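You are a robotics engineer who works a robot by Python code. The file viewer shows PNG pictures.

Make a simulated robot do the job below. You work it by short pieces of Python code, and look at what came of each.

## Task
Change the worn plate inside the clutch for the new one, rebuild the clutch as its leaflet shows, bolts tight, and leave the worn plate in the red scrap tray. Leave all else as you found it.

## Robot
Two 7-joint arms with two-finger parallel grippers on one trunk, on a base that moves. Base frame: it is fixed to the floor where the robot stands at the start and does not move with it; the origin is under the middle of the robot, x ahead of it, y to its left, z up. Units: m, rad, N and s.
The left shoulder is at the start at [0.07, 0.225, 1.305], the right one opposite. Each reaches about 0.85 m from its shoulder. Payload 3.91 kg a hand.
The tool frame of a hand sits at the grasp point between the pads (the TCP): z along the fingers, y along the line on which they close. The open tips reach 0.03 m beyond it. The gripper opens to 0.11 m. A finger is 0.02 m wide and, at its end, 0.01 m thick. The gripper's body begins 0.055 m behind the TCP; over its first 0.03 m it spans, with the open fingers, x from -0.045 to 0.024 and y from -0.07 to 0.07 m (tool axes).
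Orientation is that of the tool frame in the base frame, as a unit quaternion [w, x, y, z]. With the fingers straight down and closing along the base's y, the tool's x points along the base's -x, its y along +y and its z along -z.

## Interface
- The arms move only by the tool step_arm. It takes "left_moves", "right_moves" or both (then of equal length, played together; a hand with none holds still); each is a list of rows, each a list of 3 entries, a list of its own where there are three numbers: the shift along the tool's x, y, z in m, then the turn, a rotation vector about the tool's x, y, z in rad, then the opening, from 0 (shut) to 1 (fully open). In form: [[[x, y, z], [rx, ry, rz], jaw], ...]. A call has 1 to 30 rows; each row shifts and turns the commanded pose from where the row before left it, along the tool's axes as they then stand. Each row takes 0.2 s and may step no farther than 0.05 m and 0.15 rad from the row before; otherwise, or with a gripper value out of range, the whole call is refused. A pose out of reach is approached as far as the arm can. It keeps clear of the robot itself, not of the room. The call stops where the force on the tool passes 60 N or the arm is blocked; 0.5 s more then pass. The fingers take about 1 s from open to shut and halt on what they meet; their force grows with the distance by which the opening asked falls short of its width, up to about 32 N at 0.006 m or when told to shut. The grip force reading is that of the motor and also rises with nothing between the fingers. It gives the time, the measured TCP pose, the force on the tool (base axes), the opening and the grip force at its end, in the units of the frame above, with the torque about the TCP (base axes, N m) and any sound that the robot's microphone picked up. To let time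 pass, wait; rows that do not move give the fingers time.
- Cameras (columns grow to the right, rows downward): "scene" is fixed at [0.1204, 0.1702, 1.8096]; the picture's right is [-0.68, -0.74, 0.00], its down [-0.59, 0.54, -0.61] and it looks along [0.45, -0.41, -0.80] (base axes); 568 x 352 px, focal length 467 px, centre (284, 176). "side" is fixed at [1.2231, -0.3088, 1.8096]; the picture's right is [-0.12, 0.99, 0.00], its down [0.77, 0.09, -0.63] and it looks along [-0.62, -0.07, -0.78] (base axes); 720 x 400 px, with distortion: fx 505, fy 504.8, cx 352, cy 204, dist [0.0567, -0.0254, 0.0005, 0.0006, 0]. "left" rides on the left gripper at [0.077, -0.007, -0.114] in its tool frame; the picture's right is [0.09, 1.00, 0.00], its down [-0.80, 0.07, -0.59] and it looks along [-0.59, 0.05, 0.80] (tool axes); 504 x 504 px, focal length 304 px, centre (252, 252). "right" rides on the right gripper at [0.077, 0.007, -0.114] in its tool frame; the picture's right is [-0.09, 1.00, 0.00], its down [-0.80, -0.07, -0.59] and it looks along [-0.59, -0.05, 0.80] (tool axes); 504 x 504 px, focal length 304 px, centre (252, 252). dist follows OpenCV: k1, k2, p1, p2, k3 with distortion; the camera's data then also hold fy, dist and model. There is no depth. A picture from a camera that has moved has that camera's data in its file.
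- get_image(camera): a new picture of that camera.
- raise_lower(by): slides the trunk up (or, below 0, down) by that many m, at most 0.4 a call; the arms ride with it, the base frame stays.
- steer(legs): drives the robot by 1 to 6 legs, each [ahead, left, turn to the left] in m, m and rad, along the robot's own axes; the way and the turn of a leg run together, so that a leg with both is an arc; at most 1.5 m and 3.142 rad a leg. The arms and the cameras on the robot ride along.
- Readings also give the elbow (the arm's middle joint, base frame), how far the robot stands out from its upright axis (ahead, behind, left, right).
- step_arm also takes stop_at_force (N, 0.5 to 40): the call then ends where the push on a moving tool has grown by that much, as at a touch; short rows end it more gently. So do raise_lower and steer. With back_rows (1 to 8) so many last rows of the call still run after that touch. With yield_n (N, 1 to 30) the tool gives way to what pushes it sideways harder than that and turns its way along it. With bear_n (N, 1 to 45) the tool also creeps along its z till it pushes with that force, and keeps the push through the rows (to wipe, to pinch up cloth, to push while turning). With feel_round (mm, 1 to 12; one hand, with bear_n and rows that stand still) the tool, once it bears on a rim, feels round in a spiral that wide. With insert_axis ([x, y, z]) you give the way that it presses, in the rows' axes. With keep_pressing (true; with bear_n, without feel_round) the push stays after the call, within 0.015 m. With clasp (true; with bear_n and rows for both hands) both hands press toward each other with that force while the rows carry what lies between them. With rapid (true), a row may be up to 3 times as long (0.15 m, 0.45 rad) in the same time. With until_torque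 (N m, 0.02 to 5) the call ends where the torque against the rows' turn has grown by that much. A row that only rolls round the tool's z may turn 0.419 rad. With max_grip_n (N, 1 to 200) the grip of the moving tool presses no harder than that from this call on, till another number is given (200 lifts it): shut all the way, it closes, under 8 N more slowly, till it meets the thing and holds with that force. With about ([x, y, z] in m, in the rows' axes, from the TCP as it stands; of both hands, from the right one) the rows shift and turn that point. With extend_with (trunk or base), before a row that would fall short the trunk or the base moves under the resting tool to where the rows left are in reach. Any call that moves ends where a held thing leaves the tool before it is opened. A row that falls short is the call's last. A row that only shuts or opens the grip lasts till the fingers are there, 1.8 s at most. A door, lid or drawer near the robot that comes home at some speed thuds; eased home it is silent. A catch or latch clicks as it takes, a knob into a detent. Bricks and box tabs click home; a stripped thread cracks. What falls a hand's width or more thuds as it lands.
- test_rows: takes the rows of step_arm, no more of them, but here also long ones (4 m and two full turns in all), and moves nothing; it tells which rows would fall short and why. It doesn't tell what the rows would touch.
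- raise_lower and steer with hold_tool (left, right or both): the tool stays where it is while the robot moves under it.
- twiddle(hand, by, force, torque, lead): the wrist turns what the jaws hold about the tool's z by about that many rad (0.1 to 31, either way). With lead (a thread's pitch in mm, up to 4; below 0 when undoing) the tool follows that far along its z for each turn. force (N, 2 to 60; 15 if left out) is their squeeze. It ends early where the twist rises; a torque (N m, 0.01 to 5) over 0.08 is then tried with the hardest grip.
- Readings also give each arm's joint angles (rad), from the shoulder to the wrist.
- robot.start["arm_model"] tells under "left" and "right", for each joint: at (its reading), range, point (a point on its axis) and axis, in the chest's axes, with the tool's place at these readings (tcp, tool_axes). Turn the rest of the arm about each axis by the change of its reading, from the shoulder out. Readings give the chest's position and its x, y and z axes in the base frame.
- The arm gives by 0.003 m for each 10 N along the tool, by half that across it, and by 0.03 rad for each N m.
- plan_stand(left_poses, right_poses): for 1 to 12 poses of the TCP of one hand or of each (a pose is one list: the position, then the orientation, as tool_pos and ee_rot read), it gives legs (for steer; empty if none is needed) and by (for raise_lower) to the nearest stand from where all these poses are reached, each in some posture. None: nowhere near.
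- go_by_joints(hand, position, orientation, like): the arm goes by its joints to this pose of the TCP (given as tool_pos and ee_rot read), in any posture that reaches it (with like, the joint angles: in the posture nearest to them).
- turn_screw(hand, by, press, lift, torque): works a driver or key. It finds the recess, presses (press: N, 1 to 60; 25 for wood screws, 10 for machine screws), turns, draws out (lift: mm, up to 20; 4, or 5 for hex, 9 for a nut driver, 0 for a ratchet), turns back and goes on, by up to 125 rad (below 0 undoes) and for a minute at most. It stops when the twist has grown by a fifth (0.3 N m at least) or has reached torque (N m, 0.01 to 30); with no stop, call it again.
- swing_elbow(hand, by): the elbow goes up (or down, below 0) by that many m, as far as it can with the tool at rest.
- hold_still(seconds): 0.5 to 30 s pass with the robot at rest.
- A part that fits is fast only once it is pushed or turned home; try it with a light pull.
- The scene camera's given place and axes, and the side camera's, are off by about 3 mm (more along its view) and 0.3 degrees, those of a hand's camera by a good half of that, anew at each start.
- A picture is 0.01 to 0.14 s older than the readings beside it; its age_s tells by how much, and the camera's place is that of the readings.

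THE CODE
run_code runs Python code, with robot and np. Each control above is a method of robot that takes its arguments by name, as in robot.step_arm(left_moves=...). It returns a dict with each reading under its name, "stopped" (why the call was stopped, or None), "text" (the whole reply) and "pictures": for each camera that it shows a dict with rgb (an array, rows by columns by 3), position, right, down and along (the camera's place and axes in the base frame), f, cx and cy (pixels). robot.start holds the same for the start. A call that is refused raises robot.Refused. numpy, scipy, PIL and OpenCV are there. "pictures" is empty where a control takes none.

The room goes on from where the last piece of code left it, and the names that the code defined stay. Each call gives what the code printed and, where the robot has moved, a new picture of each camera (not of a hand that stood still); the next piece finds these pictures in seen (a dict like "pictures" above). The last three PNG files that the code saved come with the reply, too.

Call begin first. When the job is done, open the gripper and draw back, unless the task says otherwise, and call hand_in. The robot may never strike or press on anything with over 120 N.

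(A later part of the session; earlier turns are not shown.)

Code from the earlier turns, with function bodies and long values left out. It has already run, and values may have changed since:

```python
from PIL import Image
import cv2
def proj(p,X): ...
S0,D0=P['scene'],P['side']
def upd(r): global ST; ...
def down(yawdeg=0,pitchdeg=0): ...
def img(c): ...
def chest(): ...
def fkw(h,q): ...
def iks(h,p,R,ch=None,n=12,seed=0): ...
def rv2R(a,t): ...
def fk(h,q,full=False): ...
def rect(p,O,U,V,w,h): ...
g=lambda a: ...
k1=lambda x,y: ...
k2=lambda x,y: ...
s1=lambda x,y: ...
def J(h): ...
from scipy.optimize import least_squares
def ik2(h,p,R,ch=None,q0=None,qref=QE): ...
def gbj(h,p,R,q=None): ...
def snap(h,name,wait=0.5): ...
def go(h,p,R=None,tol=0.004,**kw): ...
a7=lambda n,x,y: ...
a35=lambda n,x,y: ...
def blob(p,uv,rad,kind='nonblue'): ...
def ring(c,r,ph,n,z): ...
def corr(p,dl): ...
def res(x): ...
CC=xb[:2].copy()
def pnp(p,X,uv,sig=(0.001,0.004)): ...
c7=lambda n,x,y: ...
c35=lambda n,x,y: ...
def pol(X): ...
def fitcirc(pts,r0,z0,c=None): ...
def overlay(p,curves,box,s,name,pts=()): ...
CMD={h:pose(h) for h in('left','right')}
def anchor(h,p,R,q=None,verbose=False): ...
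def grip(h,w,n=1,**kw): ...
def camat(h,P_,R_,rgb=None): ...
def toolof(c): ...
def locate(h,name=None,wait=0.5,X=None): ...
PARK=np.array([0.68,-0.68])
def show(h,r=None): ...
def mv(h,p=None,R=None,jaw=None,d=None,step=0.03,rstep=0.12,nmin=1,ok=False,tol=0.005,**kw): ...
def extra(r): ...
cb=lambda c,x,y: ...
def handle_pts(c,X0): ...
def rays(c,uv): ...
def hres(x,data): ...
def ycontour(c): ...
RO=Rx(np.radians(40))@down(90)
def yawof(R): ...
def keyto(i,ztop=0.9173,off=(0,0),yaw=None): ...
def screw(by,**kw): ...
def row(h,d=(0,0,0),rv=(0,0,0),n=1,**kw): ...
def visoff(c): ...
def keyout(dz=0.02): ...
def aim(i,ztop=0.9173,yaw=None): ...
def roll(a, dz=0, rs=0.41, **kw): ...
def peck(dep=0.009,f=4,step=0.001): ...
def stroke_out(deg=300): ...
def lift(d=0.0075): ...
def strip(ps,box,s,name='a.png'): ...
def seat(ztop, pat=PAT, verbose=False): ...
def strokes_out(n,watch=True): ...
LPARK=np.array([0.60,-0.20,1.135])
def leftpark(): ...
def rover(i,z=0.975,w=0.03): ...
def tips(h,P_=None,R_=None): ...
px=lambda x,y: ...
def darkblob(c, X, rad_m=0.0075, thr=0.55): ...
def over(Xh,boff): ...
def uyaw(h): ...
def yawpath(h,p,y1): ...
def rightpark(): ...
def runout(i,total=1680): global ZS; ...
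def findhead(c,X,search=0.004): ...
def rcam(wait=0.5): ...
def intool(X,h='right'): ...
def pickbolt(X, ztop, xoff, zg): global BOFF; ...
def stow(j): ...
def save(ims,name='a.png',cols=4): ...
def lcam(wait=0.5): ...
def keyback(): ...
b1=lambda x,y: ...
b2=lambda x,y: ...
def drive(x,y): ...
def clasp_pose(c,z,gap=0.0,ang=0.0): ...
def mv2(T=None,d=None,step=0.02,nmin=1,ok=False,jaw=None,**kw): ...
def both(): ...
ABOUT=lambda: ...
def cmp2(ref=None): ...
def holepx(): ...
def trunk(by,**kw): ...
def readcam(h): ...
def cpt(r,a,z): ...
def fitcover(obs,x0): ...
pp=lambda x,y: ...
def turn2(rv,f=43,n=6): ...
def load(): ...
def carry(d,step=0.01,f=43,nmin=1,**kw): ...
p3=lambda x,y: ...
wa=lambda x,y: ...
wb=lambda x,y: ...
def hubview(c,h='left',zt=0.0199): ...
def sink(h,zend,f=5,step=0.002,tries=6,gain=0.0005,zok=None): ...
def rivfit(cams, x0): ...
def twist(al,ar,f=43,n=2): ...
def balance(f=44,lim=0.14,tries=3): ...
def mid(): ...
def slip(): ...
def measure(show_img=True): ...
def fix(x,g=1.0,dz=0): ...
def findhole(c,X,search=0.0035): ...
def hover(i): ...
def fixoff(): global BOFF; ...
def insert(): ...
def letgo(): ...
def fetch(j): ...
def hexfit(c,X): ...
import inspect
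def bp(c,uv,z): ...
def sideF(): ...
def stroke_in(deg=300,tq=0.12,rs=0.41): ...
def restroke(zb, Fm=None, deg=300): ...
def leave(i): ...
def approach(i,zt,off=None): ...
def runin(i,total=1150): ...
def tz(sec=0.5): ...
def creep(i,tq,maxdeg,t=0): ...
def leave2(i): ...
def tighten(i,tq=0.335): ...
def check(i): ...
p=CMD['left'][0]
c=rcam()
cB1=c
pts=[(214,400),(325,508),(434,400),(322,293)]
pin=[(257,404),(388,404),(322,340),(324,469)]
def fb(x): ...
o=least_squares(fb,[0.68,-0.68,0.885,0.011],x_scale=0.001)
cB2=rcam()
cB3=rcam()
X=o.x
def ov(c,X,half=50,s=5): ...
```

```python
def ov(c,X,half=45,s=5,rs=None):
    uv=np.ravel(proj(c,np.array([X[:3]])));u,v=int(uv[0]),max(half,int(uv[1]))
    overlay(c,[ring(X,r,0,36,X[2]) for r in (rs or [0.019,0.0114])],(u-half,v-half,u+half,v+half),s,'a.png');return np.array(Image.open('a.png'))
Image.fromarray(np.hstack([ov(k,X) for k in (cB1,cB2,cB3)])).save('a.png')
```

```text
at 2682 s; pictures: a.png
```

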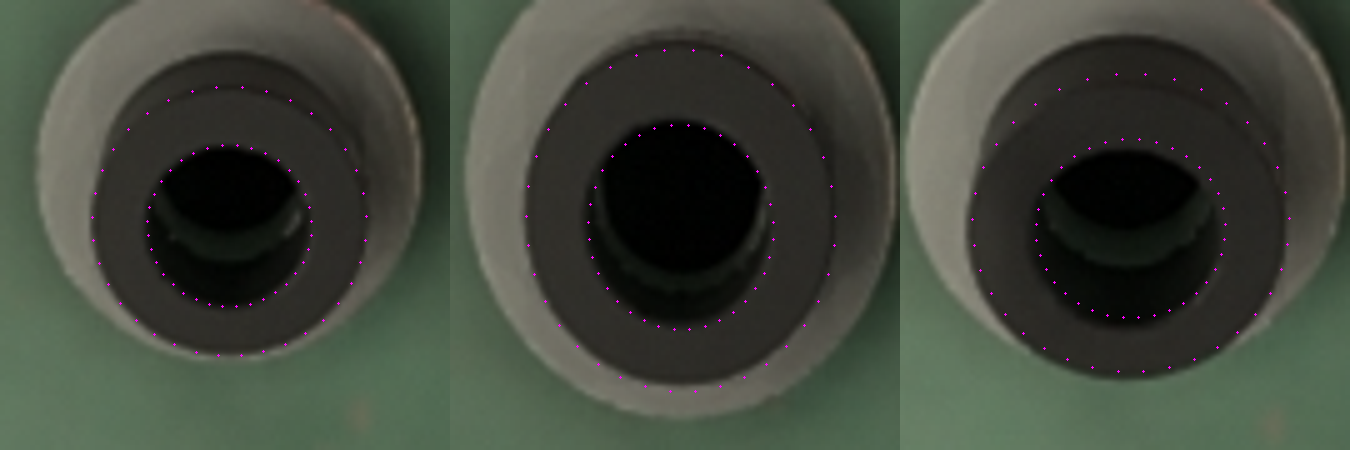

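```python
obs=[(k,np.ravel(proj(k,np.array([X[:3]])))+d) for k,d in ((cB1,[0,0]),(cB2,[-0.3,-1.3]),(cB3,[-0.4,2.0]))]
o=least_squares(lambda x:np.concatenate([np.ravel(proj(k,np.array([x])))-uv for k,uv in obs]),X[:3],x_scale=0.001);print(o.x,o.fun)
XB=o.x
mv('right',[XB[0],XB[1],0.93])
r=mv('right',[XB[0],XB[1],0.896],step=0.004,stop_at_force=4);show('right')
g0=rcam()
grip('right',0,max_grip_n=20);grip('right',0,n=3);show('right')
g1=rcam()
Image.fromarray(np.hstack([ov(k,XB,60) for k in (g0,g1)])).save('a.png')
```

```text
[ 0.6806 -0.6828  0.8856] [-0.1613  0.691  -0.0841 -0.1447  0.2212 -0.4547]
right t 2684.8 [ 0.6806 -0.6838  0.897 ] z [-0.001  0.001] yaw 90.3 F [0.3, -0.4, -0.1] T [-0.03, 0.0, 0.0] w 0.0648 g 0.0 stop 
right t 2687.6 [ 0.6805 -0.6824  0.8966] z [-0.004 -0.001] yaw 90.2 F [0.6, 0.6, -0.4] T [0.09, 0.01, -0.03] w 0.0372 g 19.2 stop
at 2688 s; pictures: scene, right, side, a.png
```

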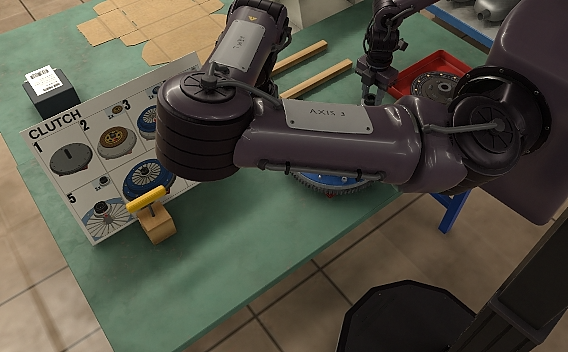

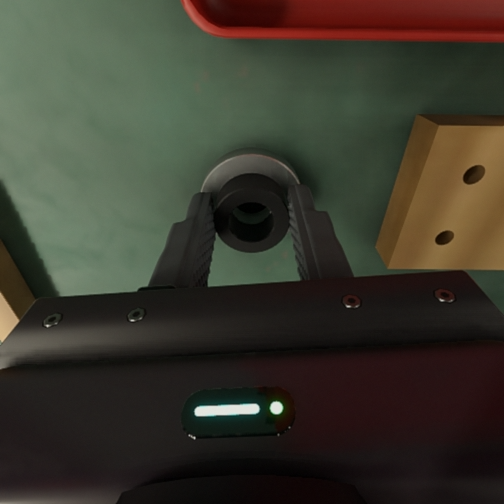

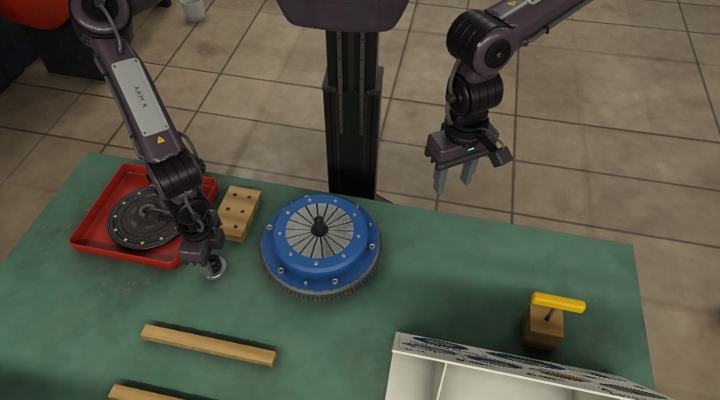

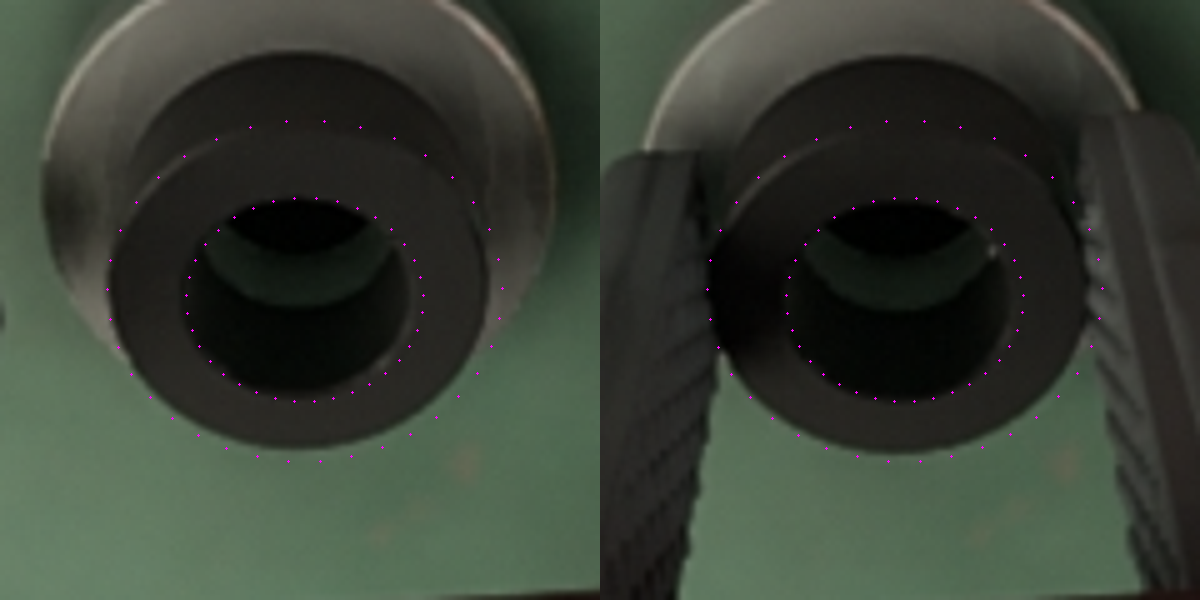

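```python
r=mv('right',d=[0,0,0.03],step=0.006,stop_at_force=10);show('right')
mv('right',[*CMD['right'][0][:2],1.06]);mv('right',[CC[0],CC[1],1.06]);J('right')
anchor('right',[CC[0],CC[1],1.055],down(90));mv('right',[CC[0],CC[1]-0.001,1.04],step=0.005)
c=locate('right');show('right');print(toolof(c)[0])
crop_=c['rgb'][120:300,160:340];Image.fromarray(cv2.resize(crop_,None,fx=5,fy=5,interpolation=cv2.INTER_CUBIC)).save('a.png')
```

```text
right t 2689.7 [ 0.6803 -0.683   0.9251] z [0.003 0.   ] yaw 90.2 F [-0.5, 0.9, -1.8] T [0.0, 0.0, -0.01] w 0.0372 g 18.7 stop 
right q [1.67, 0.195, -1.927, 1.623, -1.227, 0.073, 1.422] elbow [0.5356, -0.7142, 1.4214]
right n 5 vis-cmd mm [ 0.0431  0.6841 -0.8297] mrad [ 1.7862 -2.5318  0.3596] read-cmd [-0.672   0.7484 -0.1   ]
right t 2696.5 [ 0.6124 -0.4519  1.0399] z [0.003 0.   ] yaw 90.2 F [0.6, -0.2, -2.0] T [0.03, 0.02, 0.0] w 0.0372 g 18.9 stop 
[ 0.6131 -0.452   1.0392]
at 2697 s; pictures: scene, right, side, a.png
```

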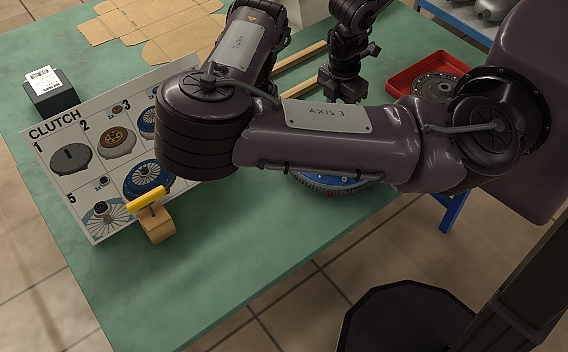

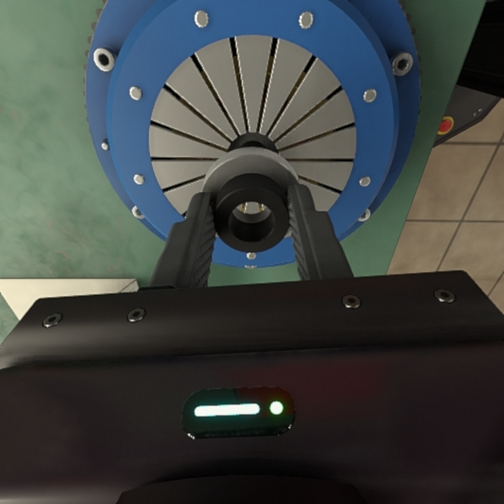

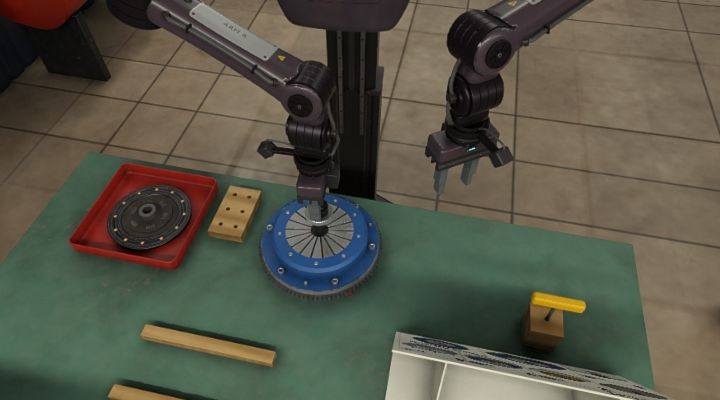

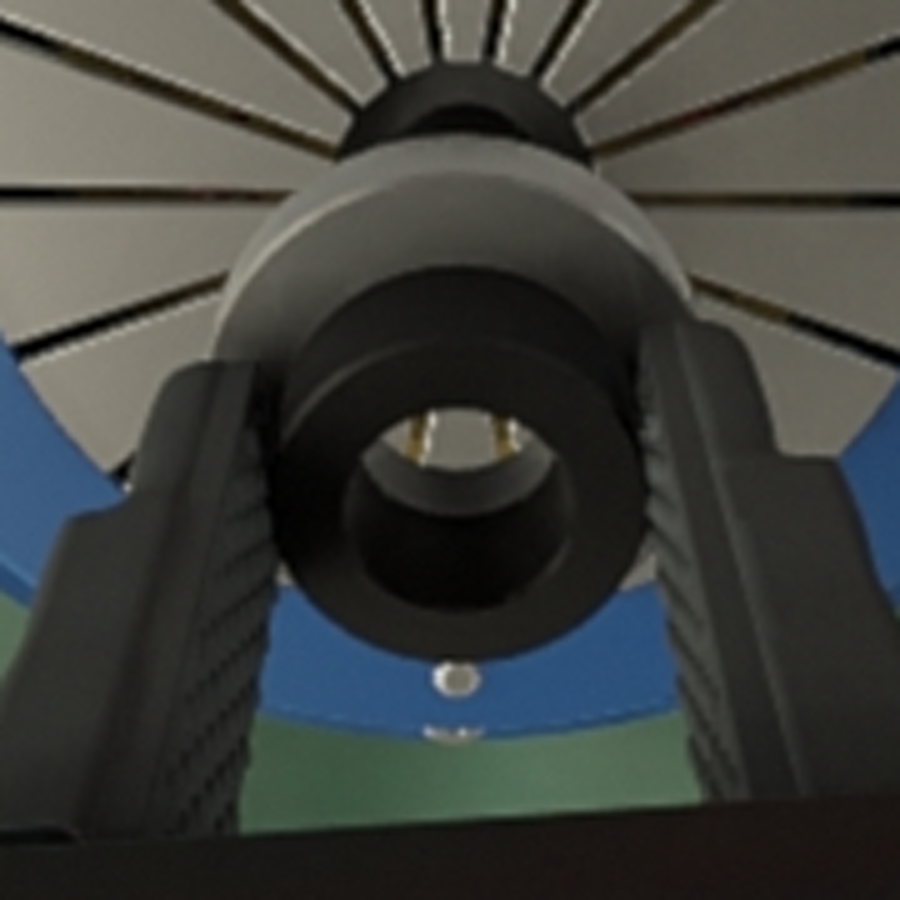

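```python
ok=sink('right',0.996,f=4,step=0.002);print(ok)
if ok:
    r=mv('right',[*CMD['right'][0][:2],0.984],step=0.001,stop_at_force=4,ok=True);show('right')
    upd(robot.hold_still(seconds=0.8));show('right')
c=rcam();Image.fromarray(cv2.resize(c['rgb'][120:300,160:340],None,fx=5,fy=5,interpolation=cv2.INTER_CUBIC)).save('a.png')
```

```text
right t 2700.1 [ 0.6127 -0.4538  1.0214] z [ 0.003 -0.006] yaw 90.2 F [-0.4, -1.1, -1.0] T [-0.05, 0.03, 0.01] w 0.0372 g 18.8 stop 
right t 2703.5 [ 0.6121 -0.4554  0.9969] z [-0.001 -0.001] yaw 90.2 F [-2.7, 0.4, -2.2] T [-0.05, 0.1, -0.01] w 0.0372 g 18.8 stop 
True
right t 2706.6 [ 0.6122 -0.453   0.9884] z [-0.004 -0.001] yaw 90.2 F [-1.6, -1.4, -1.1] T [-0.04, 0.12, 0.04] w 0.0372 g 18.9 stop stopped in row 13 (right hand): the force on the tool changed by as mu
right t 2707.4 [ 0.6122 -0.453   0.9885] z [ 0. -0.] yaw 90.2 F [-1.7, -1.0, -0.5] T [0.0, 0.1, -0.02] w 0.0372 g 18.7 stop
at 2708 s; pictures: scene, right, side, a.png
```

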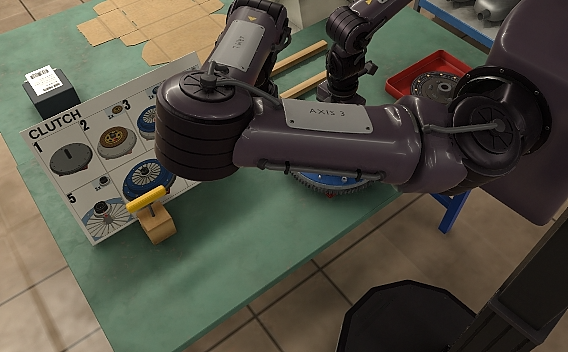

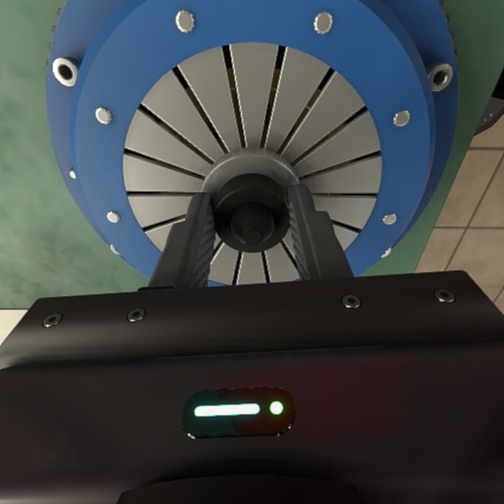

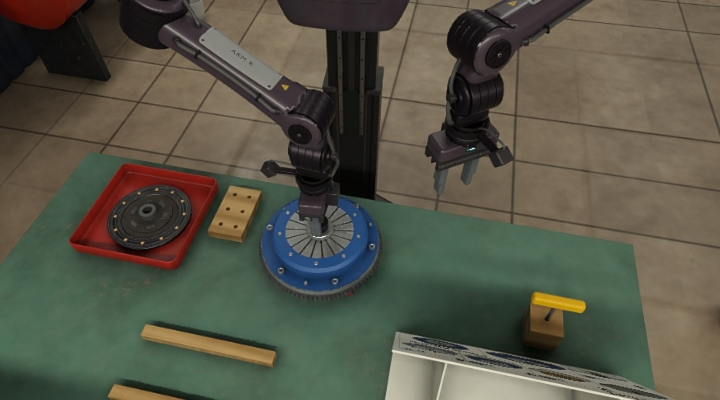

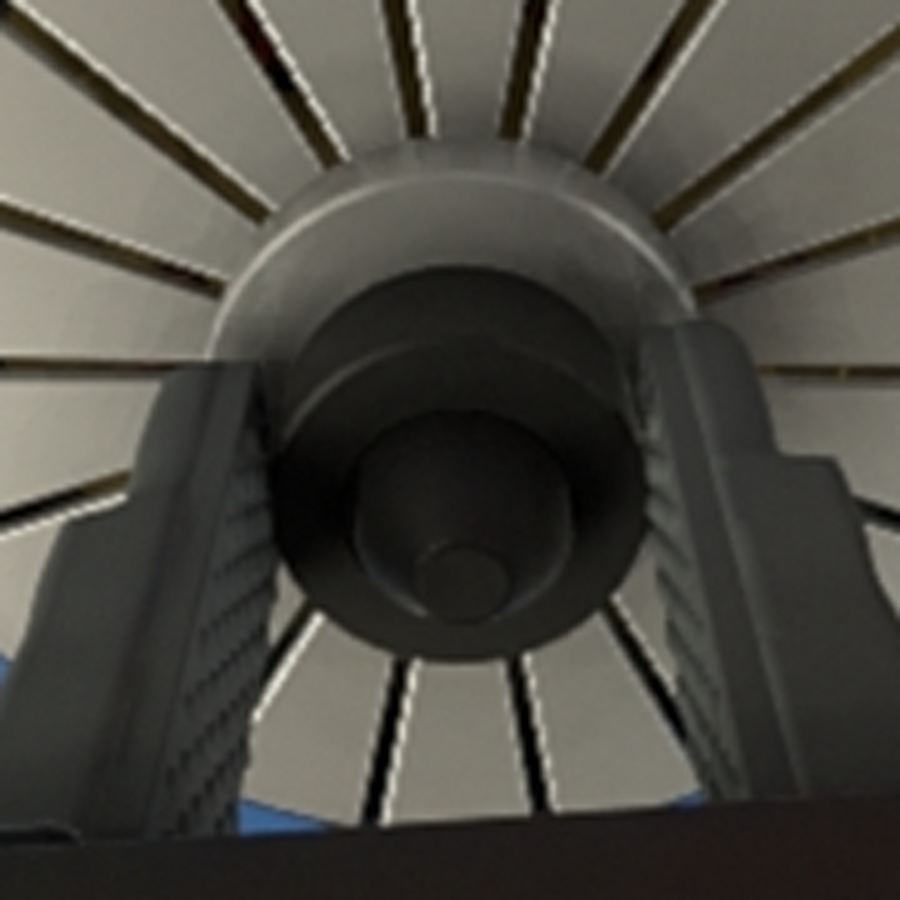

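```python
grip('right',0.065,n=2);show('right')
mv('right',d=[0,0,0.075],step=0.015);top=snap('right','tmp',0.5)
yawpath('right',[0.60,-0.70,1.08],90)
mv('right',[0.58,-0.76,1.06],RO,jaw=1.0);mv('right',[0.60,-0.72,1.0],RO)
sd=snap('right','tmp',0.5);show('right')
A=cv2.resize(sd['rgb'][130:310,130:380][::-1,::-1],None,fx=4,fy=4,interpolation=cv2.INTER_CUBIC);Image.fromarray(A).save('a.png')
Image.fromarray(cv2.resize(top['rgb'][0:290,60:440],None,fx=2.5,fy=2.5,interpolation=cv2.INTER_CUBIC)).save('b.png')
```

```text
right t 2708.9 [ 0.6127 -0.4526  0.9889] z [-0.001 -0.001] yaw 90.2 F [0.9, -0.8, -0.2] T [0.03, 0.03, 0.0] w 0.0653 g 0.0 stop 
right t 2717.6 [ 0.6008 -0.7188  0.9999] z [-0.001  0.645] yaw 90.2 F [0.0, -0.2, 0.6] T [0.02, 0.02, 0.0] w 0.1102 g 0.1 stop
at 2718 s; pictures: scene, right, side, a.png, b.png
```

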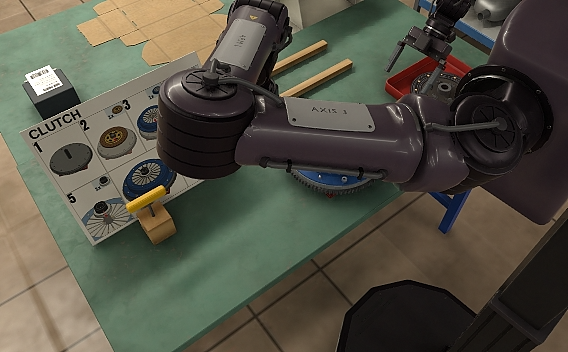

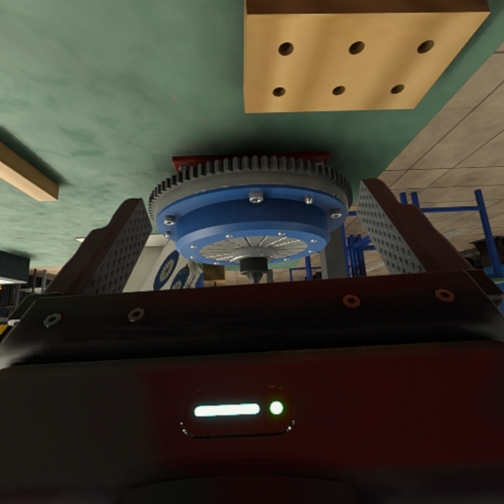

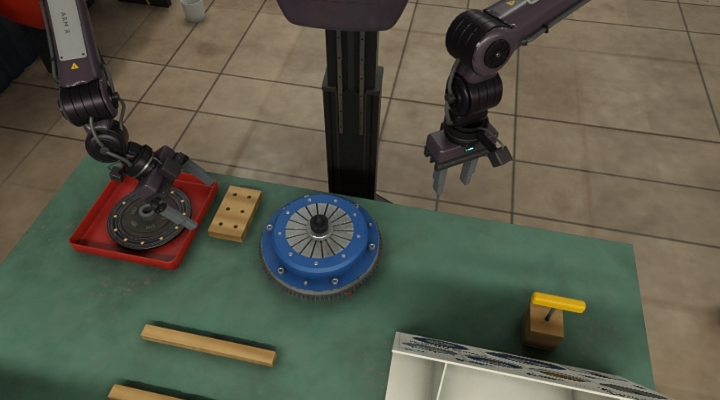

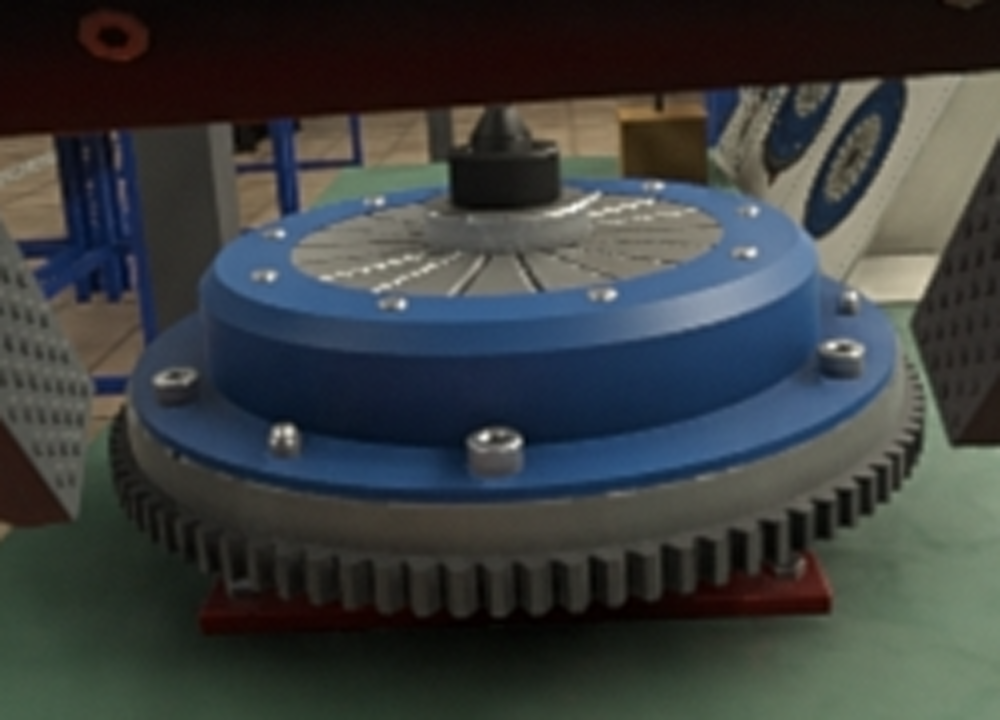

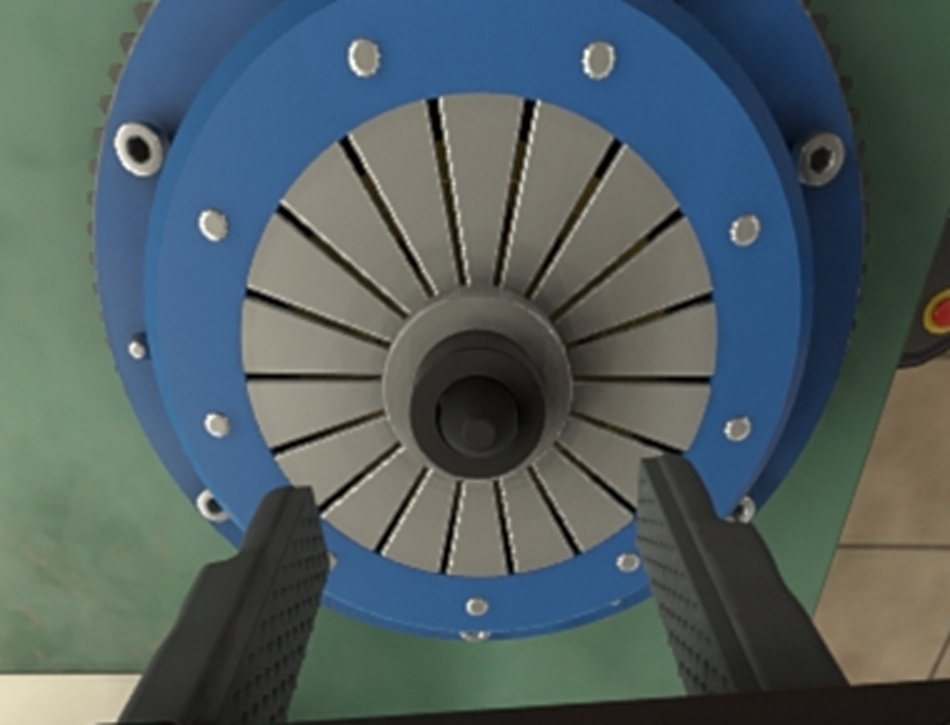

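```python
mv('right',[0.57,-0.76,1.08],RO);mv('right',[0.50,-0.86,1.17],down(90));show('right')
mv('left',[0.52,-0.02,1.17],jaw=1.0,nmin=5);show('left')
s1_=img('side');s2_=img('scene')
S0=robot.start['pictures']
Image.fromarray(cv2.resize(np.vstack([S0['side']['rgb'],s1_['rgb']]),None,fx=1.5,fy=1.5,interpolation=cv2.INTER_CUBIC)).save('a.png')
Image.fromarray(cv2.resize(np.vstack([S0['scene']['rgb'],s2_['rgb']]),None,fx=1.7,fy=1.7,interpolation=cv2.INTER_CUBIC)).save('b.png')
```

```text
right t 2723.5 [ 0.4997 -0.8607  1.1697] z [-0.003 -0.003] yaw 89.9 F [0.4, 0.0, -0.5] T [-0.02, 0.01, 0.0] w 0.1102 g 0.1 stop 
  >> ['left hand out of reach, approached as far as the arm can: row 5 (row 5: joint 3, 5 at its end (1 is at the shoulder); short by 0.003 m and 0.0 rad)']
left t 2725.1 [ 0.5442 -0.0753  1.1584] z [-0.003 -0.005] yaw -149.7 F [-0.6, -0.7, 0.0] T [0.03, 0.03, -0.01] w 0.1101 g 0.0 stop 
left q [2.506, 1.368, -2.513, 2.082, -1.473, 0.136, -0.403] elbow [0.2943, 0.0697, 1.4464]
Traceback (most recent call last):
  File "code135", line 2, in <module>
    mv('left',[0.52,-0.02,1.17],jaw=1.0,nmin=5);show('left')
    ~~^^^^^^^^^^^^^^^^^^^^^^^^^^^^^^^^^^^^^^^^^
  File "code29", line 19, in mv
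    if not ok: show(h);J(h);raise RuntimeError('short %.4f %.3f %s'%(e,a,r['stopped']))
                            ^^^^^^^^^^^^^^^^^^^^^^^^^^^^^^^^^^^^^^^^^^^^^^^^^^^^^^^^^^^
RuntimeError: short 0.0615 0.007 None
at 2725 s; pictures: scene, right, left, side
```

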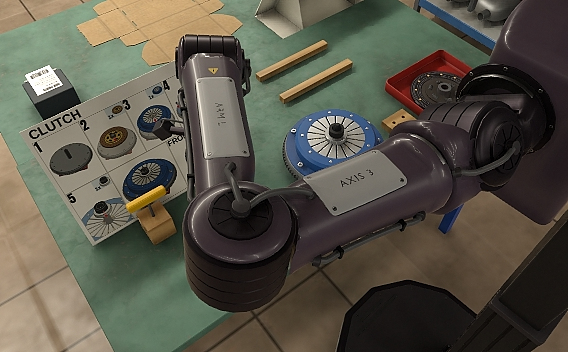

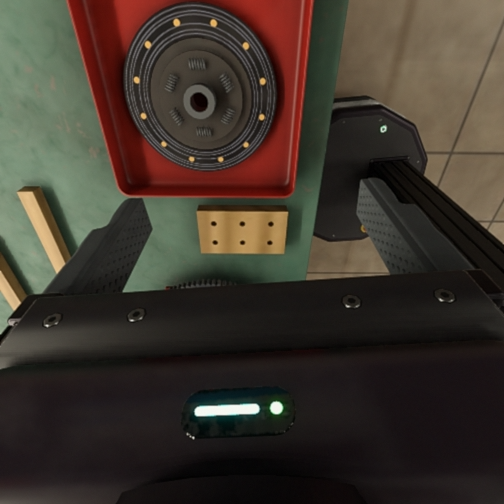

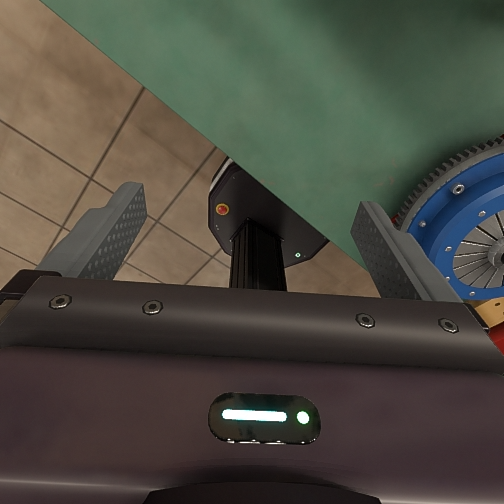

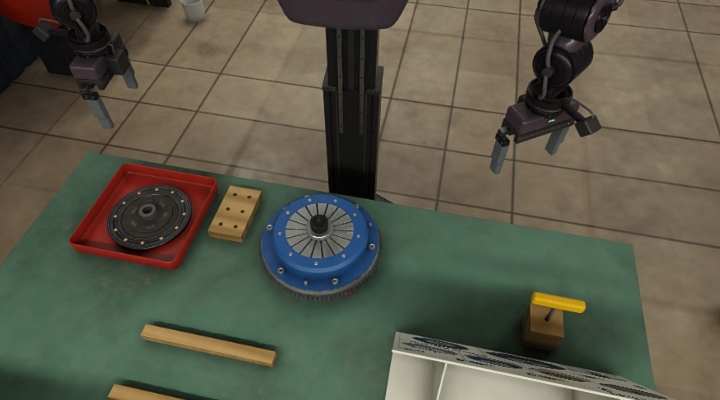

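```python
s1_=img('side');s2_=img('scene')
S0=robot.start['pictures']
Image.fromarray(cv2.resize(np.vstack([S0['side']['rgb'],s1_['rgb']]),None,fx=1.5,fy=1.5,interpolation=cv2.INTER_CUBIC)).save('a.png')
Image.fromarray(cv2.resize(np.vstack([S0['scene']['rgb'],s2_['rgb']]),None,fx=1.7,fy=1.7,interpolation=cv2.INTER_CUBIC)).save('b.png')
```

```text
at 2725 s; pictures: a.png, b.png
```

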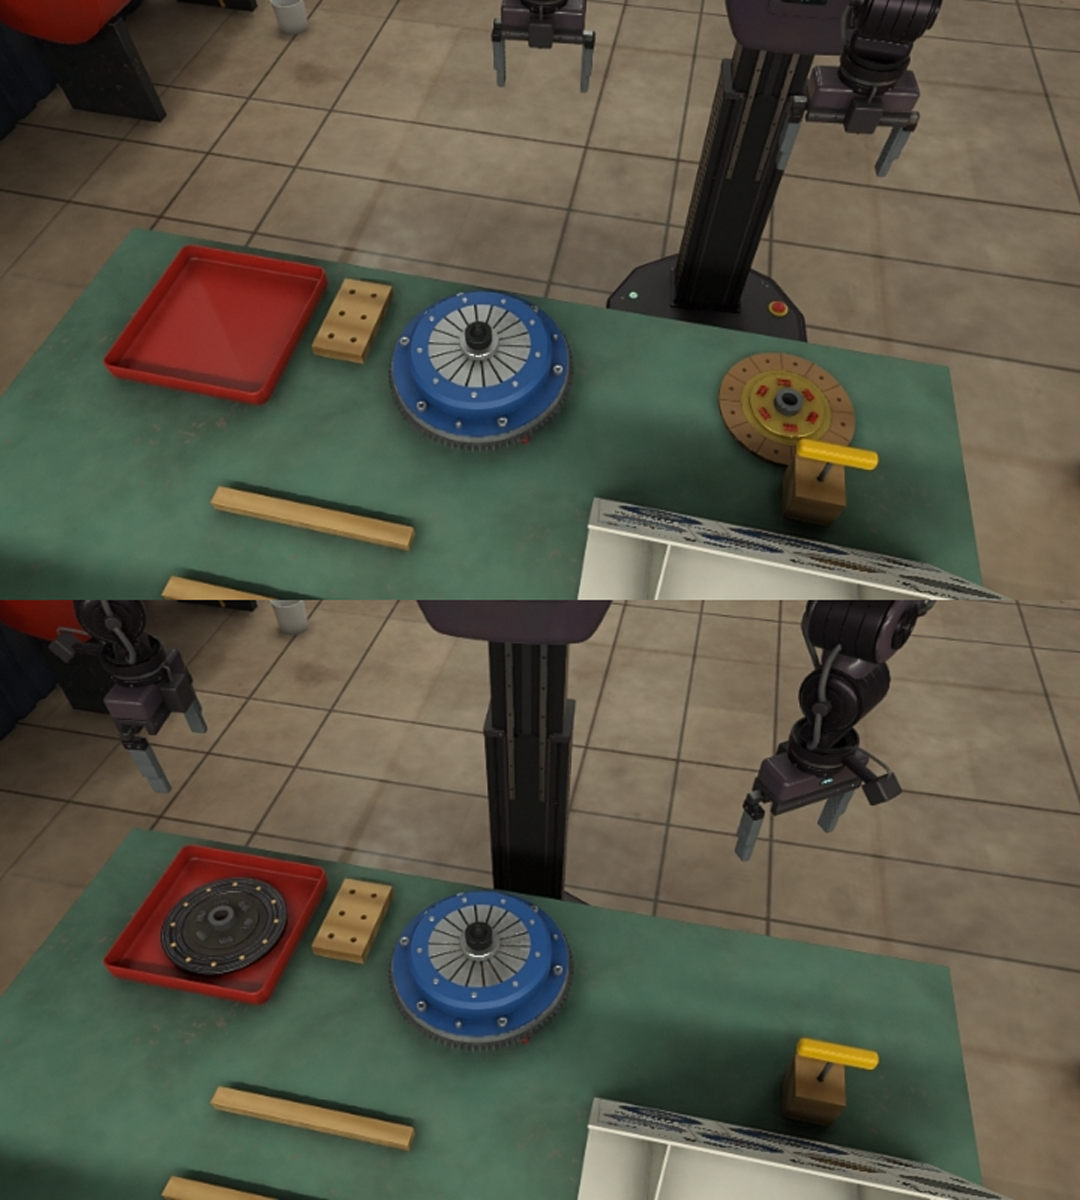

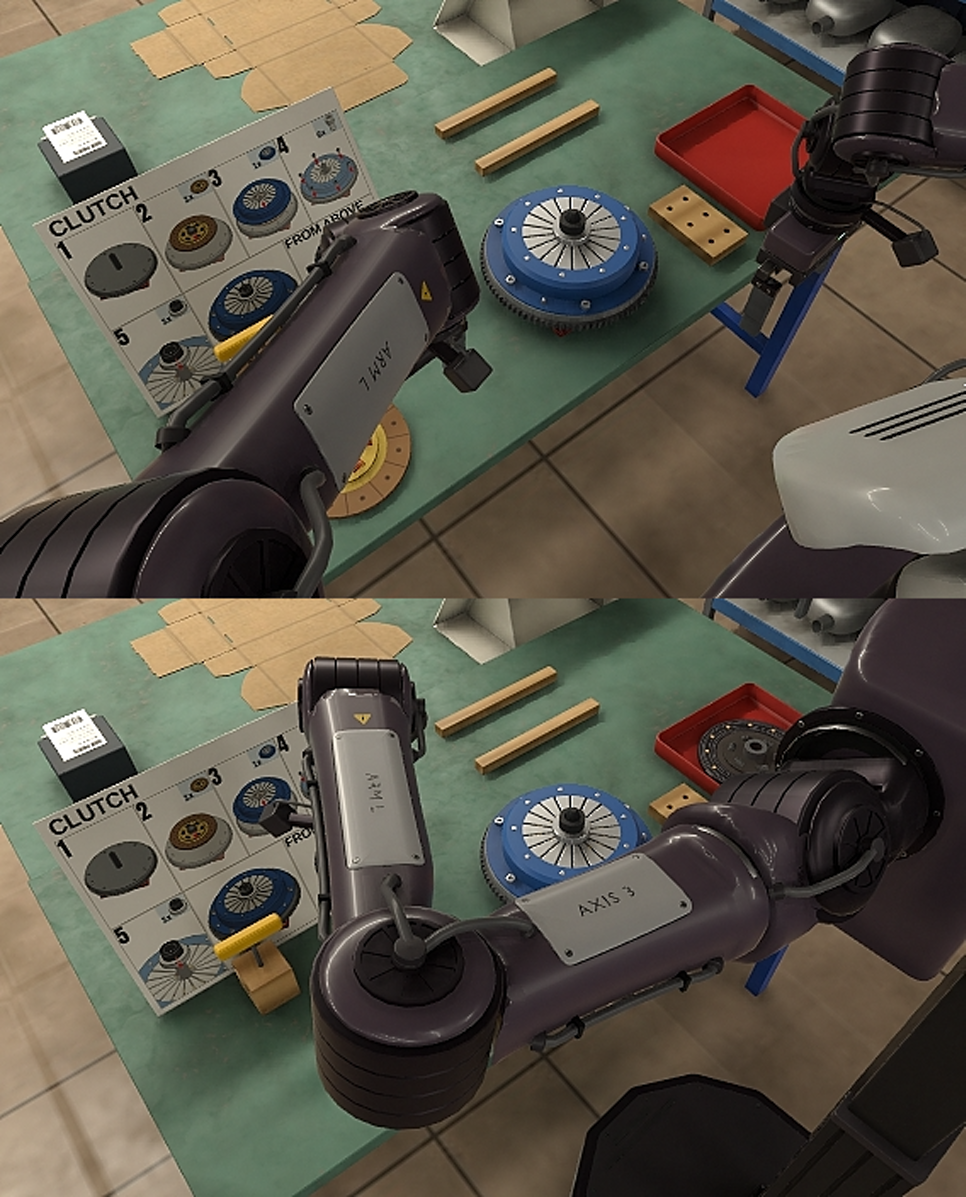

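Request:
hand_in()

```text
Handed in.
```

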